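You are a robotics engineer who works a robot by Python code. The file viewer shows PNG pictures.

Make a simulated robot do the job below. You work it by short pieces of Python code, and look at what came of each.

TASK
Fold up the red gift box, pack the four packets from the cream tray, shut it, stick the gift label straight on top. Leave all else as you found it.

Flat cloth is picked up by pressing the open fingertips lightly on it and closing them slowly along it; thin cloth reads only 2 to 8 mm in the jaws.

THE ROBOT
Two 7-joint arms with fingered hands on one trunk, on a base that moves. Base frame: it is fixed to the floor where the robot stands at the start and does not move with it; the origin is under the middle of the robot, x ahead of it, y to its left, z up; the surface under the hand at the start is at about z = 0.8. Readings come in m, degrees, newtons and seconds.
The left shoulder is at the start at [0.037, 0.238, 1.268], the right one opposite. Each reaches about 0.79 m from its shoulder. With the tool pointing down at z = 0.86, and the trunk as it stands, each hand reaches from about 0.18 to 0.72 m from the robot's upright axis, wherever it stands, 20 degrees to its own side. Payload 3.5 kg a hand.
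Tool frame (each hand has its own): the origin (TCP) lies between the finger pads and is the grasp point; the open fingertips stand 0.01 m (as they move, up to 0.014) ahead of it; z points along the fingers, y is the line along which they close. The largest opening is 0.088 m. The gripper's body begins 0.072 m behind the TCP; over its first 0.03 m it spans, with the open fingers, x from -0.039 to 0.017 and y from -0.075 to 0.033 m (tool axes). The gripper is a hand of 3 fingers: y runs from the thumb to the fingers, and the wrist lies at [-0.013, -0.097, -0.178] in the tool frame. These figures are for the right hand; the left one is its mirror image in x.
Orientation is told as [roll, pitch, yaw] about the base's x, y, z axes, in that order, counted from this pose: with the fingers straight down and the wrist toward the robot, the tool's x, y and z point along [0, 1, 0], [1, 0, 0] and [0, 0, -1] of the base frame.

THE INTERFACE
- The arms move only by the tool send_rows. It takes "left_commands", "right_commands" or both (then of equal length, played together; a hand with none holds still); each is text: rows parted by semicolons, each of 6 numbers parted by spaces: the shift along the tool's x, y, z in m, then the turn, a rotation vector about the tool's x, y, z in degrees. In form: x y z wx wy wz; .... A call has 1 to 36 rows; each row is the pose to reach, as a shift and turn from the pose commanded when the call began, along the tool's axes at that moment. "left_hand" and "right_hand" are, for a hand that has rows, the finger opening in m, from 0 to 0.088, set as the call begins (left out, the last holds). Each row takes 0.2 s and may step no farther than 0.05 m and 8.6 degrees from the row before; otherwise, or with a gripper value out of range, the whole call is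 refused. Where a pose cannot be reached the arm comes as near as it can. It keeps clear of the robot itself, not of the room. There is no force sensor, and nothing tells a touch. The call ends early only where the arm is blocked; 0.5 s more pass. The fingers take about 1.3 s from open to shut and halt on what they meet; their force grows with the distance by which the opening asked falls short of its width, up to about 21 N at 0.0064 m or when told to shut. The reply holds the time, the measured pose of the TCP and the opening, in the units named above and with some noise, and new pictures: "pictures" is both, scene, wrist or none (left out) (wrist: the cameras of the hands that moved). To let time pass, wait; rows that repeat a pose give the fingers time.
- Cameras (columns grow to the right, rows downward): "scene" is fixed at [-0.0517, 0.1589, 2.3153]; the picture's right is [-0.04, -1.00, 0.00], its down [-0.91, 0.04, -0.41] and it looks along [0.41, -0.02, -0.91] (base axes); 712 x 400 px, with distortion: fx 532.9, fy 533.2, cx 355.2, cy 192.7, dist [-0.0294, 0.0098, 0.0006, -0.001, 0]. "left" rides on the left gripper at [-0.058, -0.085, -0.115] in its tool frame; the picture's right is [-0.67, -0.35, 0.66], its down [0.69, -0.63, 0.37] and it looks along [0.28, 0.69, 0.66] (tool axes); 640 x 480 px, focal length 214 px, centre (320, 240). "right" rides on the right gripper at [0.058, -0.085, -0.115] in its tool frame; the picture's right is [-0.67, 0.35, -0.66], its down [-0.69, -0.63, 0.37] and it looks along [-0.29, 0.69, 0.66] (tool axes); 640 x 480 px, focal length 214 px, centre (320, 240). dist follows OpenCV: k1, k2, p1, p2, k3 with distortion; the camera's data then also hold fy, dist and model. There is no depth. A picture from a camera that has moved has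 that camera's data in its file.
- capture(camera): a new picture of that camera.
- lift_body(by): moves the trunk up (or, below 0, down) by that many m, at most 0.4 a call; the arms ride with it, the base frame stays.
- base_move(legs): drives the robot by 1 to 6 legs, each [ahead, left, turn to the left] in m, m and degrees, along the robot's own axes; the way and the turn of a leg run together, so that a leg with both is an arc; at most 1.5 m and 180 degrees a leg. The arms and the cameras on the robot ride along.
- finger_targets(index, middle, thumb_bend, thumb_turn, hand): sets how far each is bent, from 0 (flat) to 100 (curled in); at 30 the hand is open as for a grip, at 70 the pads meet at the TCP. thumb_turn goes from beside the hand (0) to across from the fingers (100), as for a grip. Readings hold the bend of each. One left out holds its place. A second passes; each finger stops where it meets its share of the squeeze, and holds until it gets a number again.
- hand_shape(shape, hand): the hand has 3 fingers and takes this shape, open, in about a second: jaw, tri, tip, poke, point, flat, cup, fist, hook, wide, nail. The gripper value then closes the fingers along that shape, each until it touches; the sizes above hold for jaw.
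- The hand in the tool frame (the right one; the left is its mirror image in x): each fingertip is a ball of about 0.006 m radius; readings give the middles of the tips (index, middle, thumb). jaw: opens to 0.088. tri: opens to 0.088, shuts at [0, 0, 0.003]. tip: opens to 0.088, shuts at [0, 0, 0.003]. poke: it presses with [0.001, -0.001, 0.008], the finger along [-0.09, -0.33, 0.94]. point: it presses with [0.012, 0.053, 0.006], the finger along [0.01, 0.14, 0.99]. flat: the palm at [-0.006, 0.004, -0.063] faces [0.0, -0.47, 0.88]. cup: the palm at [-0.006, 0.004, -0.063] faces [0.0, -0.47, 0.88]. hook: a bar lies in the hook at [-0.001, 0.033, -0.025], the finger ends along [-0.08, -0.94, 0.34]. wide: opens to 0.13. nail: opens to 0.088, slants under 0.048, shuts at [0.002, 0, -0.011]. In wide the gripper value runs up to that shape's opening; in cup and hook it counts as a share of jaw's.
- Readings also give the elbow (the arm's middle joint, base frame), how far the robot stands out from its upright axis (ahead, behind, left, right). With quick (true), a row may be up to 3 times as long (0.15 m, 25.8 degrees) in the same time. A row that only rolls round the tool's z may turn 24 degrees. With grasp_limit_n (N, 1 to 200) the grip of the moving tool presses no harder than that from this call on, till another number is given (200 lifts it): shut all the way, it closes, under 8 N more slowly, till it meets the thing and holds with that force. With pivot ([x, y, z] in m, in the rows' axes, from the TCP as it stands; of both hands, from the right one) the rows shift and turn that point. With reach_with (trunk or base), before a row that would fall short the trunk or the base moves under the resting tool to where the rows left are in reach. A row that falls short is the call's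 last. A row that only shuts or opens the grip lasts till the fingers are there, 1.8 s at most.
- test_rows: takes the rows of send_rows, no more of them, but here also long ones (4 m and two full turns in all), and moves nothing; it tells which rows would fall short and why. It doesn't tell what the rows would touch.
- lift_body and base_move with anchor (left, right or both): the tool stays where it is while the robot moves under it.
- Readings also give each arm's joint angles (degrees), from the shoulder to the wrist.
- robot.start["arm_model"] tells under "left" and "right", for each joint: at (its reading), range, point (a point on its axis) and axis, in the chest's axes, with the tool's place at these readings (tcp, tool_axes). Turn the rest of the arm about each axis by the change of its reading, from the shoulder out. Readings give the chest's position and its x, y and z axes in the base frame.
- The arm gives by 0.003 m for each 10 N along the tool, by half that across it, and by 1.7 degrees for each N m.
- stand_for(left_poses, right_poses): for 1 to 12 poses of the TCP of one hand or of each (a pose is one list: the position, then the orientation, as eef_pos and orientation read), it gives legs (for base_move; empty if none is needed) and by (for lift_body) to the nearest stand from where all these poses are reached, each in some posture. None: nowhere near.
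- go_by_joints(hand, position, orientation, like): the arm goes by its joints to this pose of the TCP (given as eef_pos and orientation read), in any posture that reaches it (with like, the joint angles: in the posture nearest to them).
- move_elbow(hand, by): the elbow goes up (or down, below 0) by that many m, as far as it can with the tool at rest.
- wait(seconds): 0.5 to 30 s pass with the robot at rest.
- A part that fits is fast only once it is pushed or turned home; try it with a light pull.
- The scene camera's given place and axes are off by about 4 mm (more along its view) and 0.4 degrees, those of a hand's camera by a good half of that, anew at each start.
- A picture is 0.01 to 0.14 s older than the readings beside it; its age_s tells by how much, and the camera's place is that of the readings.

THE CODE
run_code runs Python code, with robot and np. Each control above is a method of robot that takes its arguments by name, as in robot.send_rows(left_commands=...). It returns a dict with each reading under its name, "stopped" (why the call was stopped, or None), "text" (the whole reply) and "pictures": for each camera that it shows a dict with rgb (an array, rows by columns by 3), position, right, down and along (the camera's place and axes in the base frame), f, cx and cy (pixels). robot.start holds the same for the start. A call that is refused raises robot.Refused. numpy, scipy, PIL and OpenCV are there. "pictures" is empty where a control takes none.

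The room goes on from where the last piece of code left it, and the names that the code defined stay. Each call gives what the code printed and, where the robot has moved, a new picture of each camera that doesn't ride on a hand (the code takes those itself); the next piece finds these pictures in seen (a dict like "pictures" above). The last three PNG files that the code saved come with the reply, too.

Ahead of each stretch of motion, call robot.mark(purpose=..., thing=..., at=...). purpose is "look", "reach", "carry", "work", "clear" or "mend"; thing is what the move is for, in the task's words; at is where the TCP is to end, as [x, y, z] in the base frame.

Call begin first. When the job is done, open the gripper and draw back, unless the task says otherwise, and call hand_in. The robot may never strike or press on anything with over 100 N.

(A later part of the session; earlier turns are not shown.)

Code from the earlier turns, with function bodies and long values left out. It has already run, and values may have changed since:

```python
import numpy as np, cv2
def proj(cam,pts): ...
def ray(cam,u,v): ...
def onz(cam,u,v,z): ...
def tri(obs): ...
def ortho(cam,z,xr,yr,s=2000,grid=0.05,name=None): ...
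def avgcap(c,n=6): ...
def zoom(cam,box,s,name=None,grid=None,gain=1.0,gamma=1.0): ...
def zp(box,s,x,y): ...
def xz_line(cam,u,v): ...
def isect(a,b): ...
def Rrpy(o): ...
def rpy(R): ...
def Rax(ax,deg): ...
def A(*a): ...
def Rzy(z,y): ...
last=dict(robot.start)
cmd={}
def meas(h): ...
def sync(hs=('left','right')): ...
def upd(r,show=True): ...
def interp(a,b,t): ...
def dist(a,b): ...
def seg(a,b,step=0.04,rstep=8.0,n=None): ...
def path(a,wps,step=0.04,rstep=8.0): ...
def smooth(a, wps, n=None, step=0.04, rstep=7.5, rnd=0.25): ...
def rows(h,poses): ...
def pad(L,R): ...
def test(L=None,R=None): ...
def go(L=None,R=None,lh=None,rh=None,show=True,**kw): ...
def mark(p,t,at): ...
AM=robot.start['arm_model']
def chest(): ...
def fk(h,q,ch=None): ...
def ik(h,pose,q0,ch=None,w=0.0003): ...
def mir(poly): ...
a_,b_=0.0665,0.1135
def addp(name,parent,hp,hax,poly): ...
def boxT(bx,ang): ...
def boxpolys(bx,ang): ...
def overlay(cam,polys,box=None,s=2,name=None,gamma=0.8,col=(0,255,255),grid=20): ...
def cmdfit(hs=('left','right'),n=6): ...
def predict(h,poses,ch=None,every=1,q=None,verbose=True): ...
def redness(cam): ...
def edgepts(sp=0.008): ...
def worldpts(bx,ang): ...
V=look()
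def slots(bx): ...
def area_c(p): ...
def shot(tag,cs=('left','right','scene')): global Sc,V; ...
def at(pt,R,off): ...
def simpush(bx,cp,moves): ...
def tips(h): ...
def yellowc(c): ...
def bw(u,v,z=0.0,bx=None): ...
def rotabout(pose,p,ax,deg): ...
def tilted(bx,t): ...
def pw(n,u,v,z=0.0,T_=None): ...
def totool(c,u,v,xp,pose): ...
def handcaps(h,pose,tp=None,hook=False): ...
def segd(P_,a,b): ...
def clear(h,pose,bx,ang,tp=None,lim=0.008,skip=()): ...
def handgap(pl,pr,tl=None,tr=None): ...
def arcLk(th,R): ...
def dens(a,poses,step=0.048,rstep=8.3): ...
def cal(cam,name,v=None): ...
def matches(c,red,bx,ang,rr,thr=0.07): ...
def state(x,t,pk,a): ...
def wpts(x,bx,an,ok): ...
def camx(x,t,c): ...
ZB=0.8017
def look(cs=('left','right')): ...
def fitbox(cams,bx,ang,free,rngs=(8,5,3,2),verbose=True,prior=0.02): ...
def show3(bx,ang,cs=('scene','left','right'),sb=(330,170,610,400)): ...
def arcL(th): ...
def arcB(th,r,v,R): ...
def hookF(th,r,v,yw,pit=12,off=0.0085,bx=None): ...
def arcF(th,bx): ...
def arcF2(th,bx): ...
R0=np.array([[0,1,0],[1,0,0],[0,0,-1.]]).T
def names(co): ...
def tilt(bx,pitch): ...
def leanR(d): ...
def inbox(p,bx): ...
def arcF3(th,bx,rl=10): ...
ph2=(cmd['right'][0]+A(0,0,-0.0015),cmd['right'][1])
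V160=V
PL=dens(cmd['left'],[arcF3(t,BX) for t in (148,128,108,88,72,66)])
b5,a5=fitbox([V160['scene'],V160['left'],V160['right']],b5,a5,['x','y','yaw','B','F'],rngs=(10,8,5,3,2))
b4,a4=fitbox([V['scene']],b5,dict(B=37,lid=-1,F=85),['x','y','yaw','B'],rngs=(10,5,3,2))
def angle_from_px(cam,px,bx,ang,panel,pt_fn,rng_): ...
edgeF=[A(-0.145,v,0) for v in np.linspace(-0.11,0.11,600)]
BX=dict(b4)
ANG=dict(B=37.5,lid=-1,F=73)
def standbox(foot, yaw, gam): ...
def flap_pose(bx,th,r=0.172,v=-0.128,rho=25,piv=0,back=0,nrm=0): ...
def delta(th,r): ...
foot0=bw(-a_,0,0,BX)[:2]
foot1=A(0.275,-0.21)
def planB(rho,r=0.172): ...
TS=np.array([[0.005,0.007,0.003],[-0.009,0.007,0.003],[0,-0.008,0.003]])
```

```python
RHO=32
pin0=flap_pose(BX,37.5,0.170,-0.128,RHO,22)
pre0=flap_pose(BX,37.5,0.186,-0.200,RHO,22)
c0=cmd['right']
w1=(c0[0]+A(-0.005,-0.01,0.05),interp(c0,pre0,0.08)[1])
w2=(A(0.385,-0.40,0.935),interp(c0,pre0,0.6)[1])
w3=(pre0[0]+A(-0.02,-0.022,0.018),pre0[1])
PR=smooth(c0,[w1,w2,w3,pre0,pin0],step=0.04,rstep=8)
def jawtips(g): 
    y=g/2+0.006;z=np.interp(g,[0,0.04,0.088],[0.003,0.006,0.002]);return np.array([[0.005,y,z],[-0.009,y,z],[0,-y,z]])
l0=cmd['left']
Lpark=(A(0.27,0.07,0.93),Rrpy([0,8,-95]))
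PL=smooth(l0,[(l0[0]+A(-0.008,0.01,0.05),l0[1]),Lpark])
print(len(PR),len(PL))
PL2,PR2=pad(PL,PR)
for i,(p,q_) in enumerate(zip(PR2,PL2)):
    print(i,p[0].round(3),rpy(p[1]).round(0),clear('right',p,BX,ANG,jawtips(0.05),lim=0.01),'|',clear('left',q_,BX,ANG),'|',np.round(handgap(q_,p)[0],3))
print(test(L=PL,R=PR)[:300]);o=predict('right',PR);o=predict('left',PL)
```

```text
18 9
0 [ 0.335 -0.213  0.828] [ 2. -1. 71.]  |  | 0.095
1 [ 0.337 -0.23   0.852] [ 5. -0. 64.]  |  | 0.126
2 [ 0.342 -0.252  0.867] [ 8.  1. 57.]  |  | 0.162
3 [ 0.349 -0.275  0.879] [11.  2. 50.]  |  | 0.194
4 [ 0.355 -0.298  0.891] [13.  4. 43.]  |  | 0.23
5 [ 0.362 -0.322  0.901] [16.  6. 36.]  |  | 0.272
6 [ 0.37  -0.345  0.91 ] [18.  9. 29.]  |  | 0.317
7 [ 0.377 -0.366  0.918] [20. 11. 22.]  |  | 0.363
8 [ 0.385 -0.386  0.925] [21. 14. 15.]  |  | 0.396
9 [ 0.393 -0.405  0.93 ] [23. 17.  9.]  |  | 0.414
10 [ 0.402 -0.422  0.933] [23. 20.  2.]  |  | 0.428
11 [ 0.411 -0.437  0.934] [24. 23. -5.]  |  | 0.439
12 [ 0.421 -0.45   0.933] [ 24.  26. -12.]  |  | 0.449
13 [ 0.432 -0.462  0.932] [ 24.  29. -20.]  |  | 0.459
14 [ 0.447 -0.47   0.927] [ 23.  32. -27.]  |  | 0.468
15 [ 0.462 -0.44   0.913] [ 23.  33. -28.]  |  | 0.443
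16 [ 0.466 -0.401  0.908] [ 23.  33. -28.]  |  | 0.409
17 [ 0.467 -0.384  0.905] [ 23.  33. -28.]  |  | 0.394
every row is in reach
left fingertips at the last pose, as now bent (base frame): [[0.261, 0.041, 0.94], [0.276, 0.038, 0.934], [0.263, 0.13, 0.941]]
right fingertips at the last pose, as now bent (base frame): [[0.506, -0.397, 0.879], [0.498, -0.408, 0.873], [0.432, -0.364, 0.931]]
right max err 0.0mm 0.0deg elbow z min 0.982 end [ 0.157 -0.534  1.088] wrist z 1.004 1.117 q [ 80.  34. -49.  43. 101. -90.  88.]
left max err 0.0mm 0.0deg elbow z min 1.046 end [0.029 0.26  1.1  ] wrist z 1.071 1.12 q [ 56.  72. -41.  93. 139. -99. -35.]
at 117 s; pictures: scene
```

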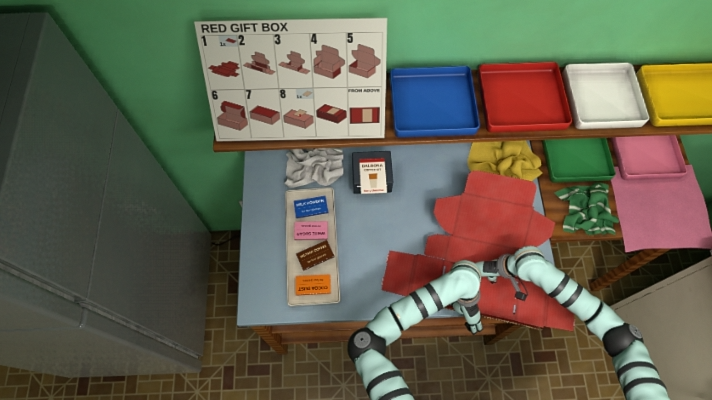

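```python
mark('reach','red gift box (pinch the lid to fold the back wall)',pin0[0])
go(L=PL,R=PR,rh=0.05)
shot('prepinch')
b4,a4=fitbox([V['scene'],V['left'],V['right']],BX,ANG,['x','y','yaw','B','F'],rngs=(8,5,3,2))
show3(b4,a4)
```

```text
t 122.3 stopped None
left [0.2697 0.0696 0.9293] [ -0.1   8.1 -95.1] err mm [-0.3 -0.4 -0.7] 0.2deg gap 0.0738 [59.0, 53.0, 16.0, 89.0] q [56.6, 73.3, -41.3, 95.1, 139.2, -97.7, -34.7] elb [0.0268, 0.2638, 1.103]
right [ 0.4681 -0.3812  0.9066] [ 22.6  32.8 -28.4] err mm [0.8 2.5 1.4] 0.1deg gap 0.0497 [48.0, 47.0, 47.0, 100.0] q [79.0, 34.9, -47.8, 46.5, 100.7, -91.2, 90.7] elb [0.1564, -0.5411, 1.086]
  | left joints allow a turn about the tool's z of: [50.0, -150.0] / right joints allow a turn about the tool's z of: [20.0, -70.0]
fit {'x': 0.3036, 'y': -0.2097, 'yaw': -15.1, 'z': 0.8017} {'B': 35.6, 'lid': -1.0, 'F': 66.7} n [107, 191, 58] med 0.36
at 122 s; pictures: scene, a.png, l.png, r.png
```

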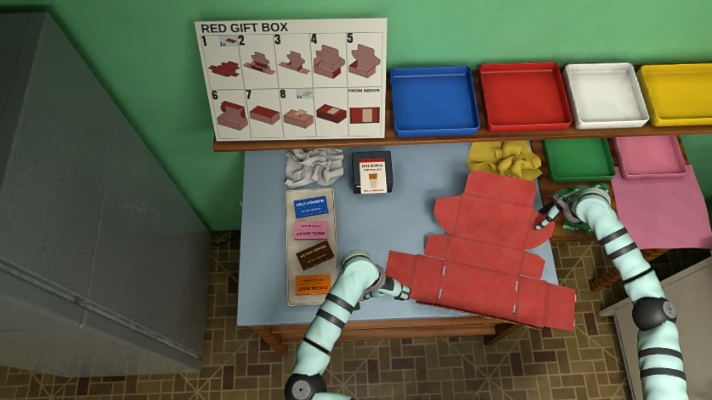

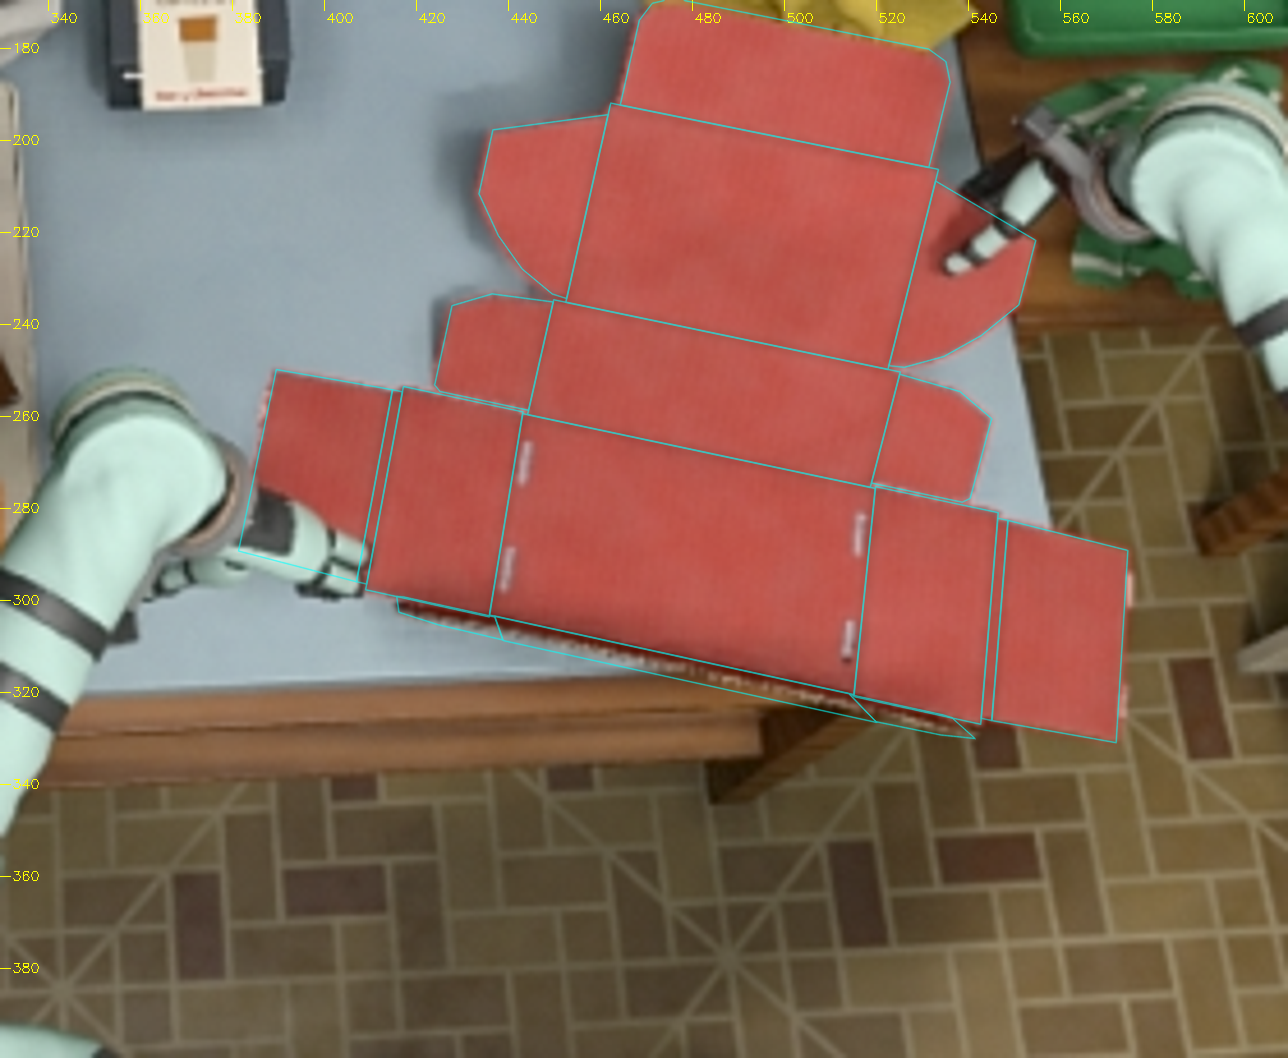

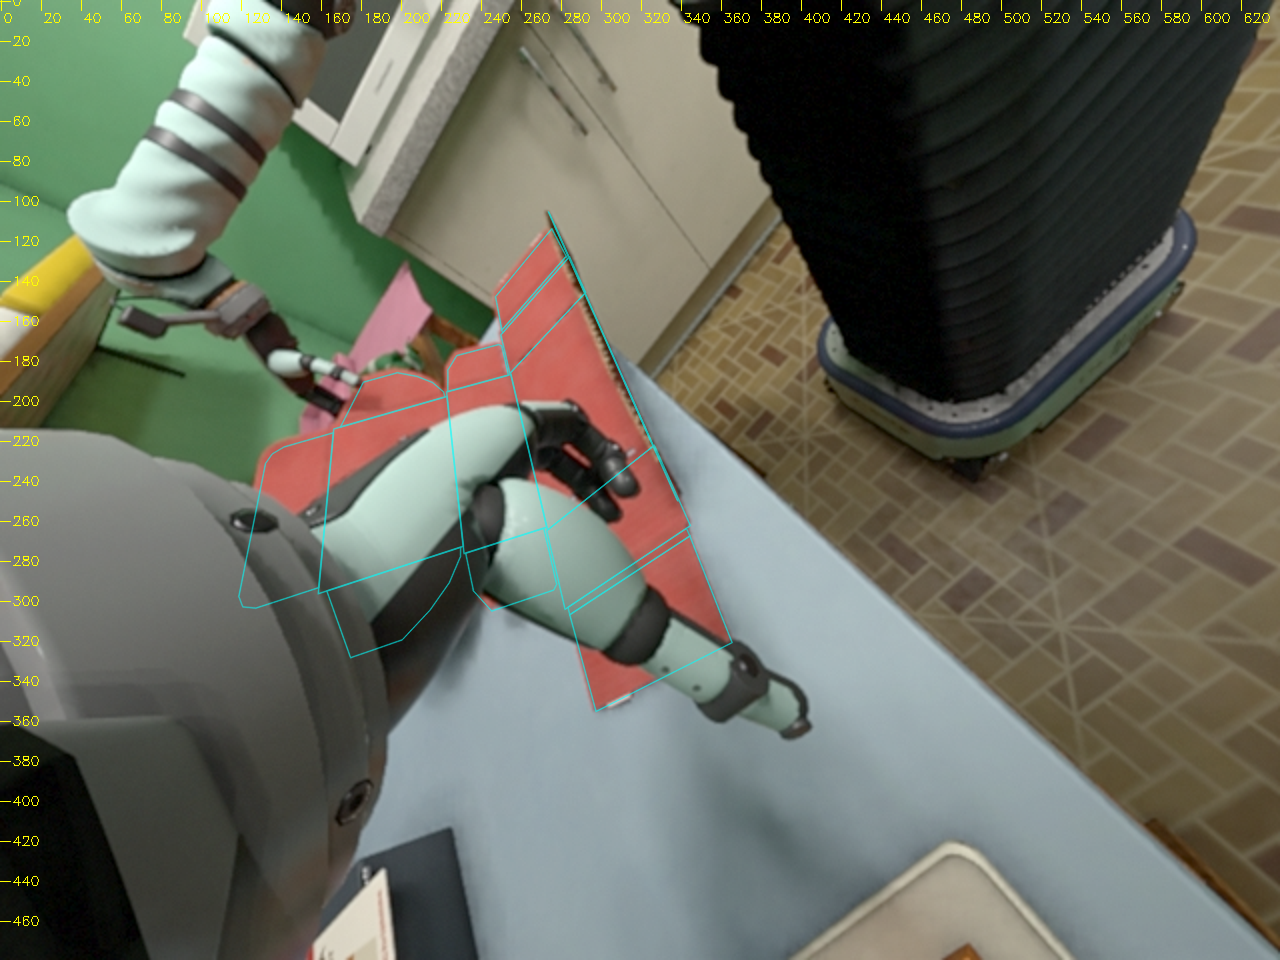

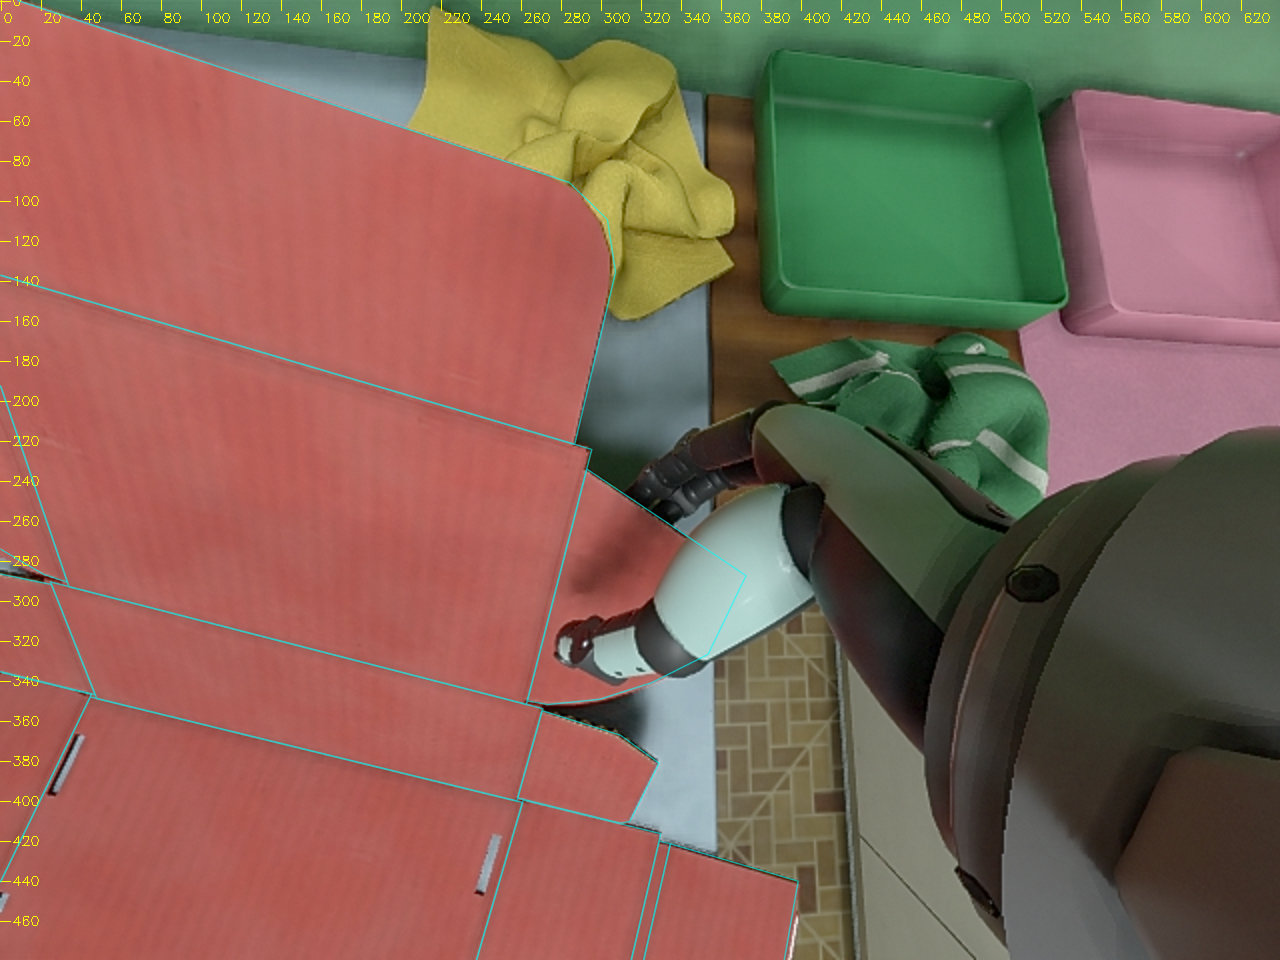

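```python
BX=dict(b4);ANG=dict(a4,F=70)
go(R=[cmd['right']],rh=0.0)
print(last['right_fingertips'])
foot0=bw(-a_,0,0,BX)[:2];foot1=A(0.28,-0.21)
S=[]
for s in (0.12,0.25,0.4,0.55,0.7,0.85,1):
    b=standbox(foot0+(foot1-foot0)*s**1.2,BX['yaw']*(1-s),55*s);th=36+7*s
    S.append((b,th,flap_pose(b,th,0.170,-0.128,RHO,22*(1-s)+6*s)))
PR=dens(cmd['right'],[s[2] for s in S])
print(test(R=PR)[:100]);o=predict('right',PR)
mark('work','red gift box (fold the back wall up)',PR[-1][0])
go(R=PR)
shot('stand')
bS,aS=S[-1][0],dict(B=43,lid=0,F=70)
show3(bS,aS)
```

```text
t 124.4 stopped None
left [0.2696 0.0697 0.9293] [ -0.2   8.1 -95.1] err mm [-0.4 -0.3 -0.7] 0.2deg gap 0.0738 [59.0, 53.0, 16.0, 89.0] q [56.5, 73.3, -41.3, 95.1, 139.2, -97.7, -34.7] elb [0.0268, 0.2638, 1.103]
right [ 0.4679 -0.3814  0.9062] [ 22.4  32.9 -28.2] err mm [0.6 2.3 1. ] 0.3deg gap 0.0002 [70.0, 71.0, 69.0, 100.0] q [79.0, 34.9, -47.8, 46.4, 100.8, -91.2, 90.6] elb [0.1564, -0.5411, 1.086]
  | right joints allow a turn about the tool's z of: [20.0, -70.0]
[[0.0026, 0.0025, 0.003], [-0.0096, 0.0034, 0.0032], [-0.0005, -0.0074, 0.0024]]
every row is in reach
right fingertips at the last pose, as now bent (base frame): [[0.336, -0.334, 
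right max err 0.0mm 0.0deg elbow z min 1.089 end [ 0.079 -0.676  1.093] wrist z 1.118 1.202 q [ 64.  62. -35. 122.  74. -78. 103.]
t 126.5 stopped None
left [0.2694 0.0691 0.9295] [ -0.2   8.1 -95.1] err mm [-0.6 -0.9 -0.5] 0.2deg gap 0.0738 [59.0, 53.0, 16.0, 89.0] q [56.6, 73.1, -41.4, 94.8, 139.2, -97.8, -34.7] elb [0.0263, 0.2638, 1.1045]
right [ 0.3304 -0.3373  1.0774] [ 32.7 -13.3  -3.5] err mm [-2.2  0.7 -1.6] 0.3deg gap 0.0002 [71.0, 71.0, 69.0, 100.0] q [65.4, 63.0, -36.3, 122.8, 72.7, -77.5, 105.2] elb [0.0746, -0.6793, 1.1005]
  | right joints allow a turn about the tool's z of: [50.0, -150.0]
at 127 s; pictures: scene, a.png, l.png, r.png
```

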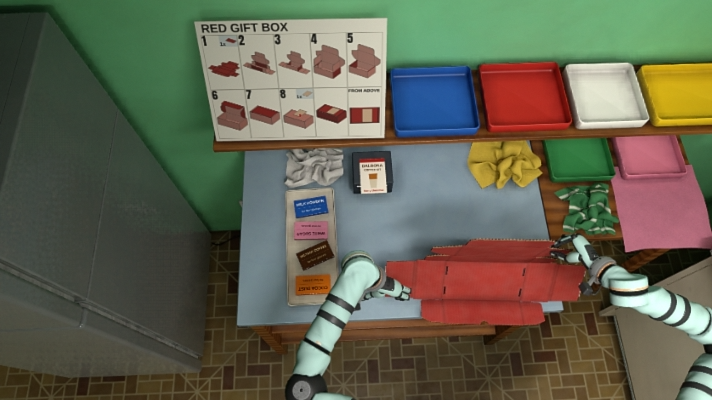

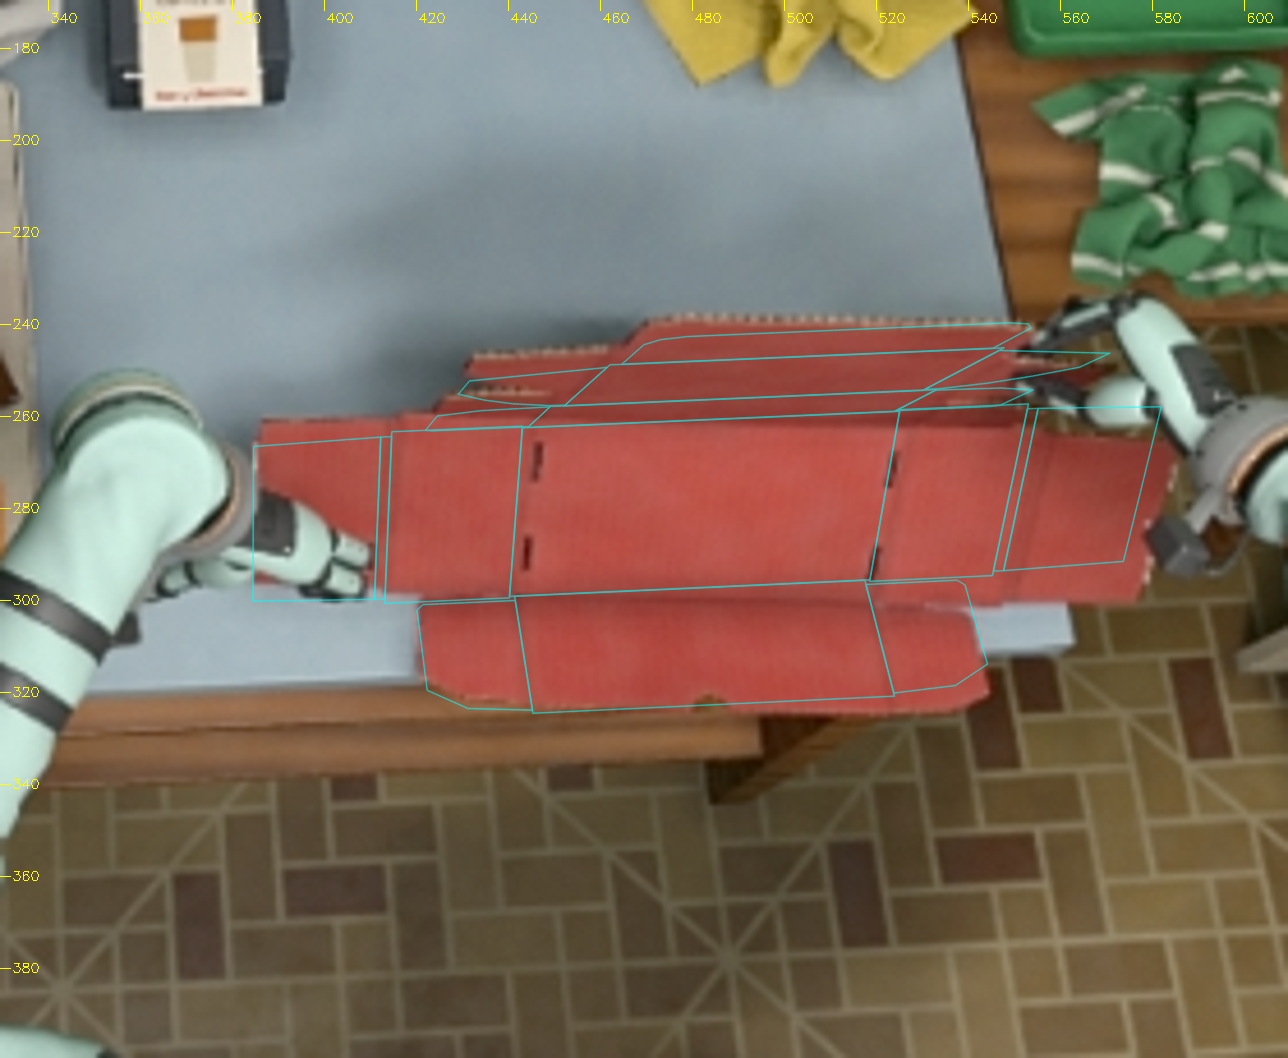

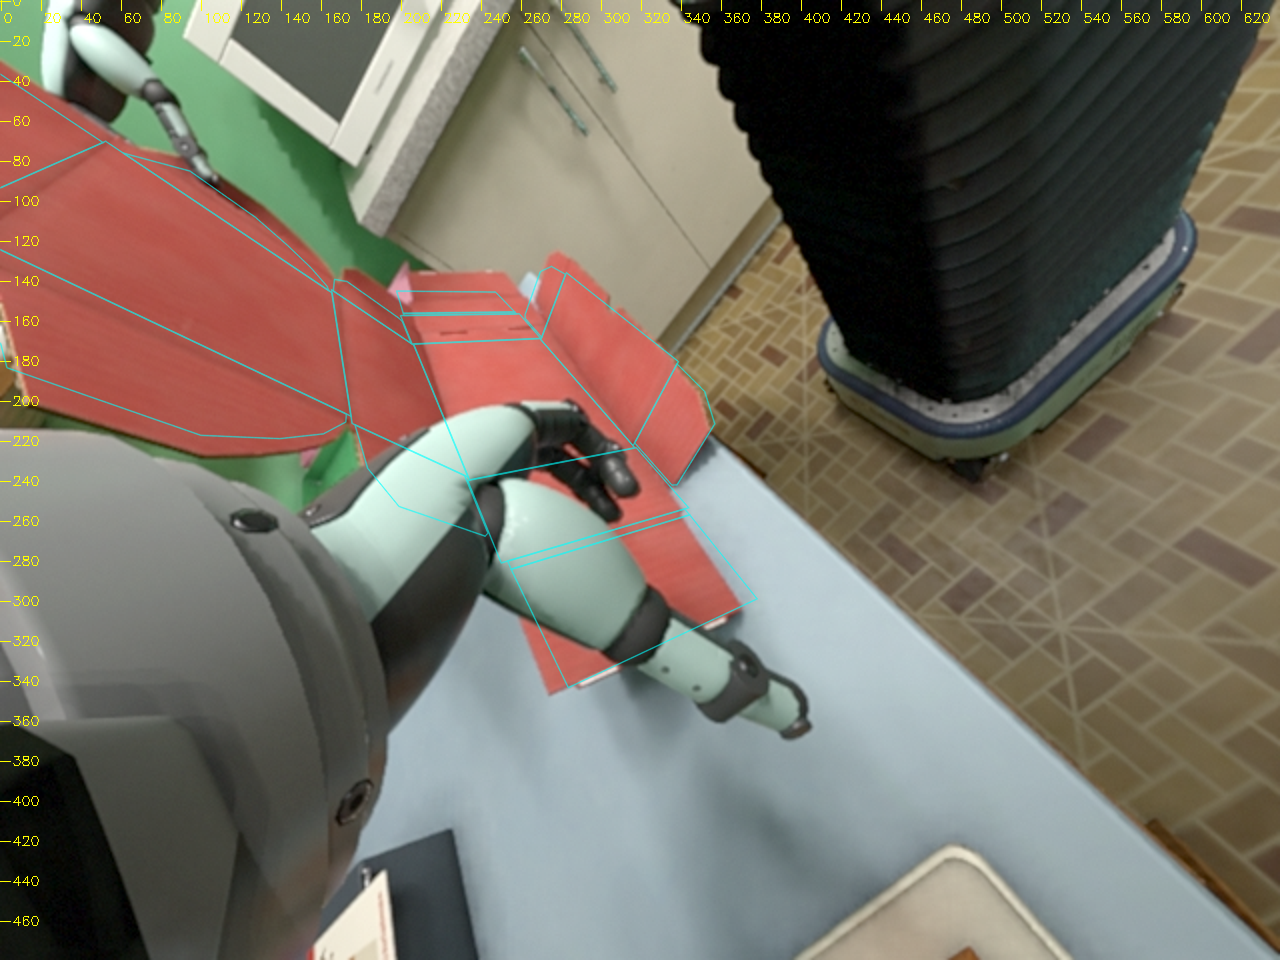

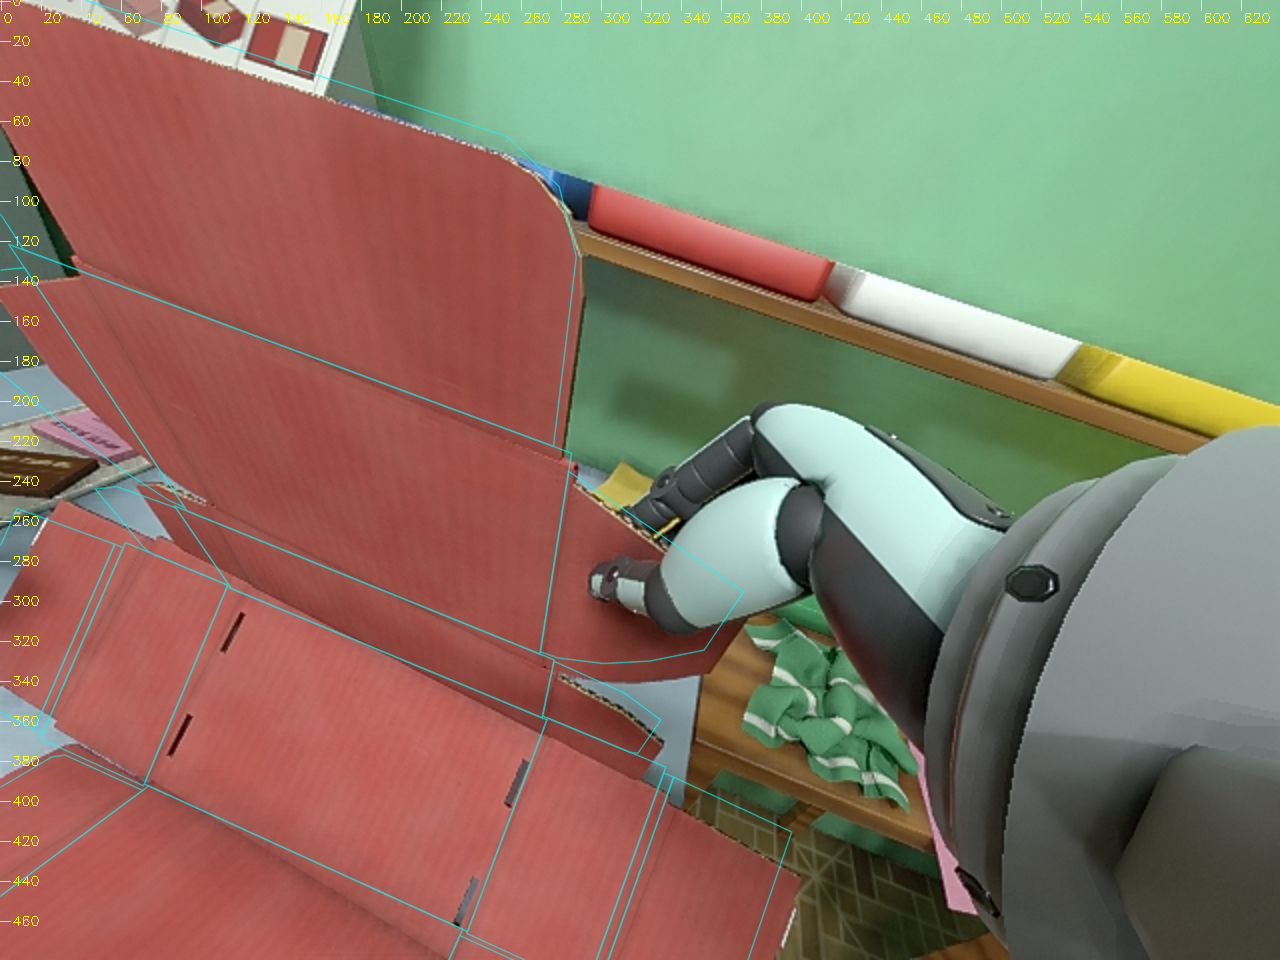

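```python
bS,aS=fitbox([V['scene'],V['left'],V['right']],standbox(A(0.273,-0.213),-3.5,55),dict(B=43,lid=0,F=70),['x','y','z','yaw','pitch','roll','B','F','dR','lid'],rngs=(12,8,5,3,2))
show3(bS,aS,cs=('scene','right'))
T_=boxT(bS,aS)
for v in (-0.19,-0.125,0,0.2): print(v,(T_['base'][0]@A(-a_,v,0)+T_['base'][1]).round(4))
print('pinch in lid frame',((meas('right')[0]-T_['lid'][1])@T_['lid'][0]-A(a_,0,0)).round(4))
```

```text
fit {'x': 0.3142, 'y': -0.2142, 'z': 0.8555, 'yaw': -3.9, 'pitch': -49.9, 'roll': -0.1} {'B': 47.5, 'lid': -0.0, 'F': 70.7, 'dR': -0.6} n [98, 111, 89] med 0.38
-0.19 [ 0.2584 -0.4008  0.8048]
-0.125 [ 0.2629 -0.3359  0.8048]
0 [ 0.2715 -0.2112  0.8046]
0.2 [ 0.2854 -0.0117  0.8045]
pinch in lid frame [ 0.1718 -0.1219 -0.0041]
at 127 s; pictures: a.png, r.png
```

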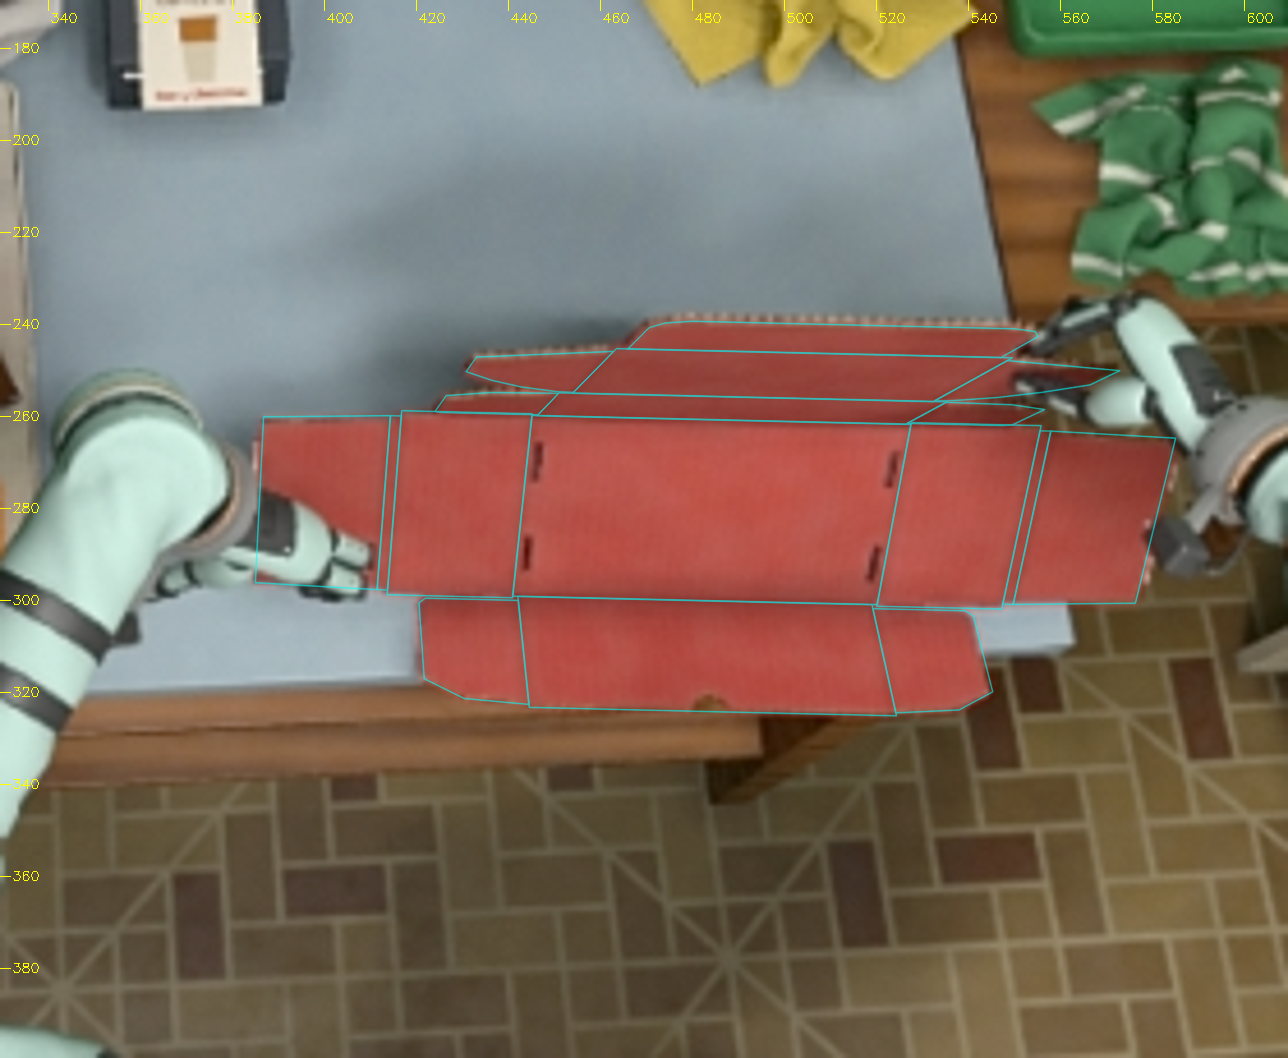

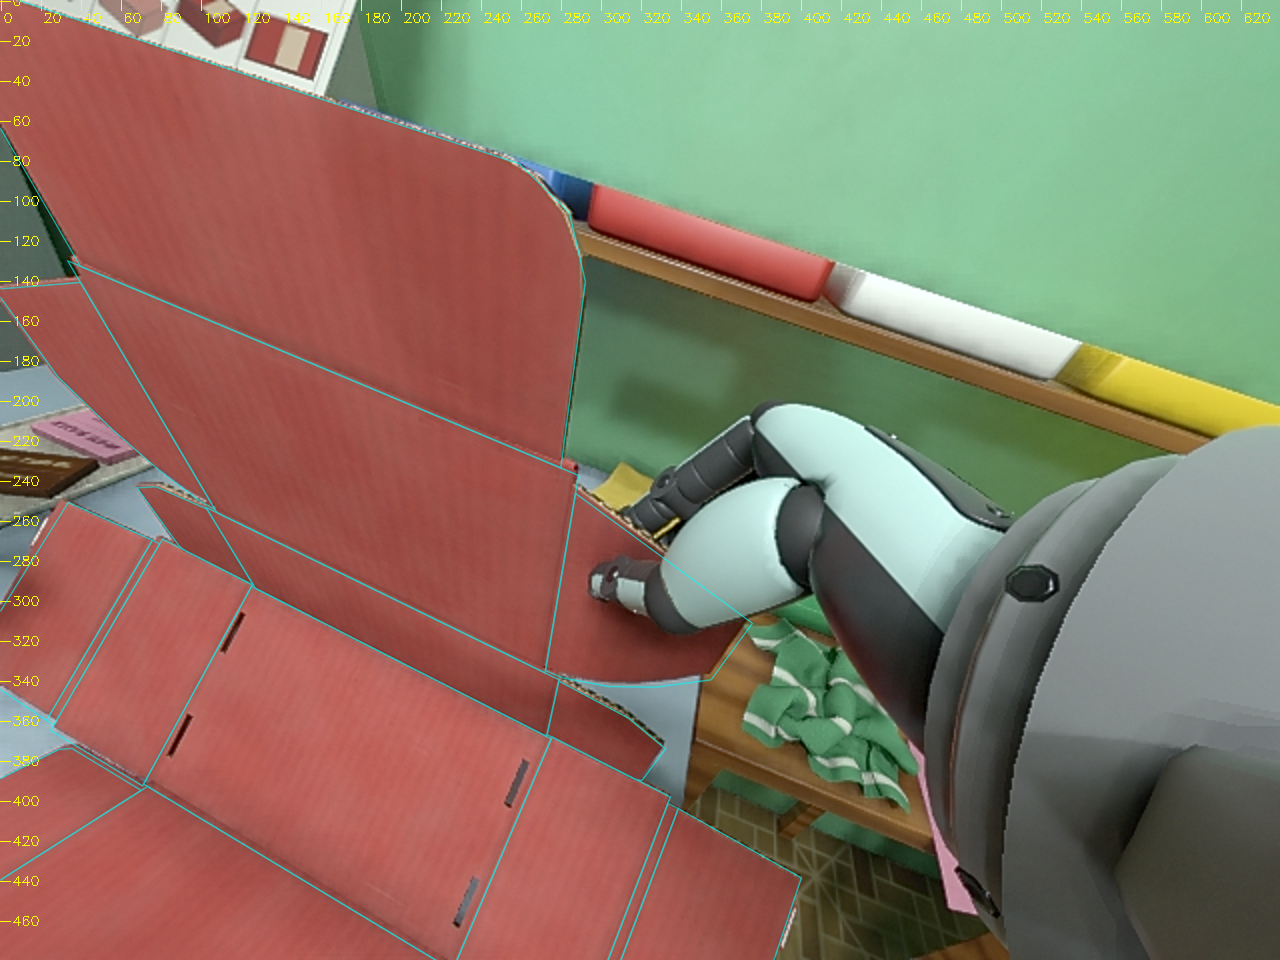

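```python
footS=A(0.2712,-0.2112);yawS=-3.9
def stB(th,ch,pv):
    b=standbox(footS,yawS,max(0,ch-delta(th,0.172)));return b,flap_pose(b,th,0.172,-0.124,RHO,pv,nrm=-0.001)
S=[stB(th,ch,pv) for th,ch,pv in((52,80,4),(65,83,2),(82,84,0),(98,84,-2),(112,84,-4),(125,84,-6))]
PR=dens(cmd['right'],[s[1] for s in S])
for p in PR: print(p[0].round(3),rpy(p[1]).round(0))
print(test(R=PR)[:60]);o=predict('right',PR)
go(R=PR)
shot('B125')
bS,aS=fitbox([V['scene'],V['left'],V['right']],S[-1][0],dict(B=122,lid=2,F=70),['x','y','z','yaw','pitch','B','F','dR','lid'],rngs=(12,8,5,3,2))
show3(bS,aS)
```

```text
[ 0.311 -0.338  1.072] [ 33. -16.  -6.]
[ 0.295 -0.337  1.058] [ 32. -23.  -5.]
[ 0.288 -0.337  1.033] [ 32. -29.  -4.]
[ 0.285 -0.336  1.003] [ 31. -33.  -3.]
[ 0.282 -0.336  0.975] [ 30. -36.  -1.]
[ 0.279 -0.336  0.947] [ 29. -38.   0.]
every row is in reach
right fingertips at the last pose, as 
right max err 0.0mm 0.0deg elbow z min 0.981 end [-0.011 -0.694  0.981] wrist z 1.006 1.184 q [ 33.  57. -44. 134.   4. -58. 108.]
t 128.3 stopped None
left [0.2697 0.0695 0.9295] [ -0.1   8.1 -95.1] err mm [-0.3 -0.5 -0.5] 0.2deg gap 0.0738 [59.0, 53.0, 16.0, 89.0] q [56.8, 73.1, -41.4, 94.6, 139.3, -97.9, -34.8] elb [0.0263, 0.2638, 1.1045]
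right [ 0.2766 -0.3366  0.9466] [ 29.6 -37.4   0. ] err mm [-2.  -0.6 -0. ] 0.2deg gap 0.0002 [71.0, 71.0, 69.0, 100.0] q [32.8, 57.4, -43.4, 134.7, 5.1, -58.2, 108.0] elb [-0.012, -0.6956, 0.9824]
  | right joints allow a turn about the tool's z of: [80.0, -290.0]
fit {'x': 0.3148, 'y': -0.2159, 'z': 0.8009, 'yaw': -7.1, 'pitch': 1.1} {'B': 119.8, 'lid': 7.0, 'F': 70.0, 'dR': -4.7} n [158, 119, 137] med 0.33
at 128 s; pictures: scene, a.png, l.png, r.png
```

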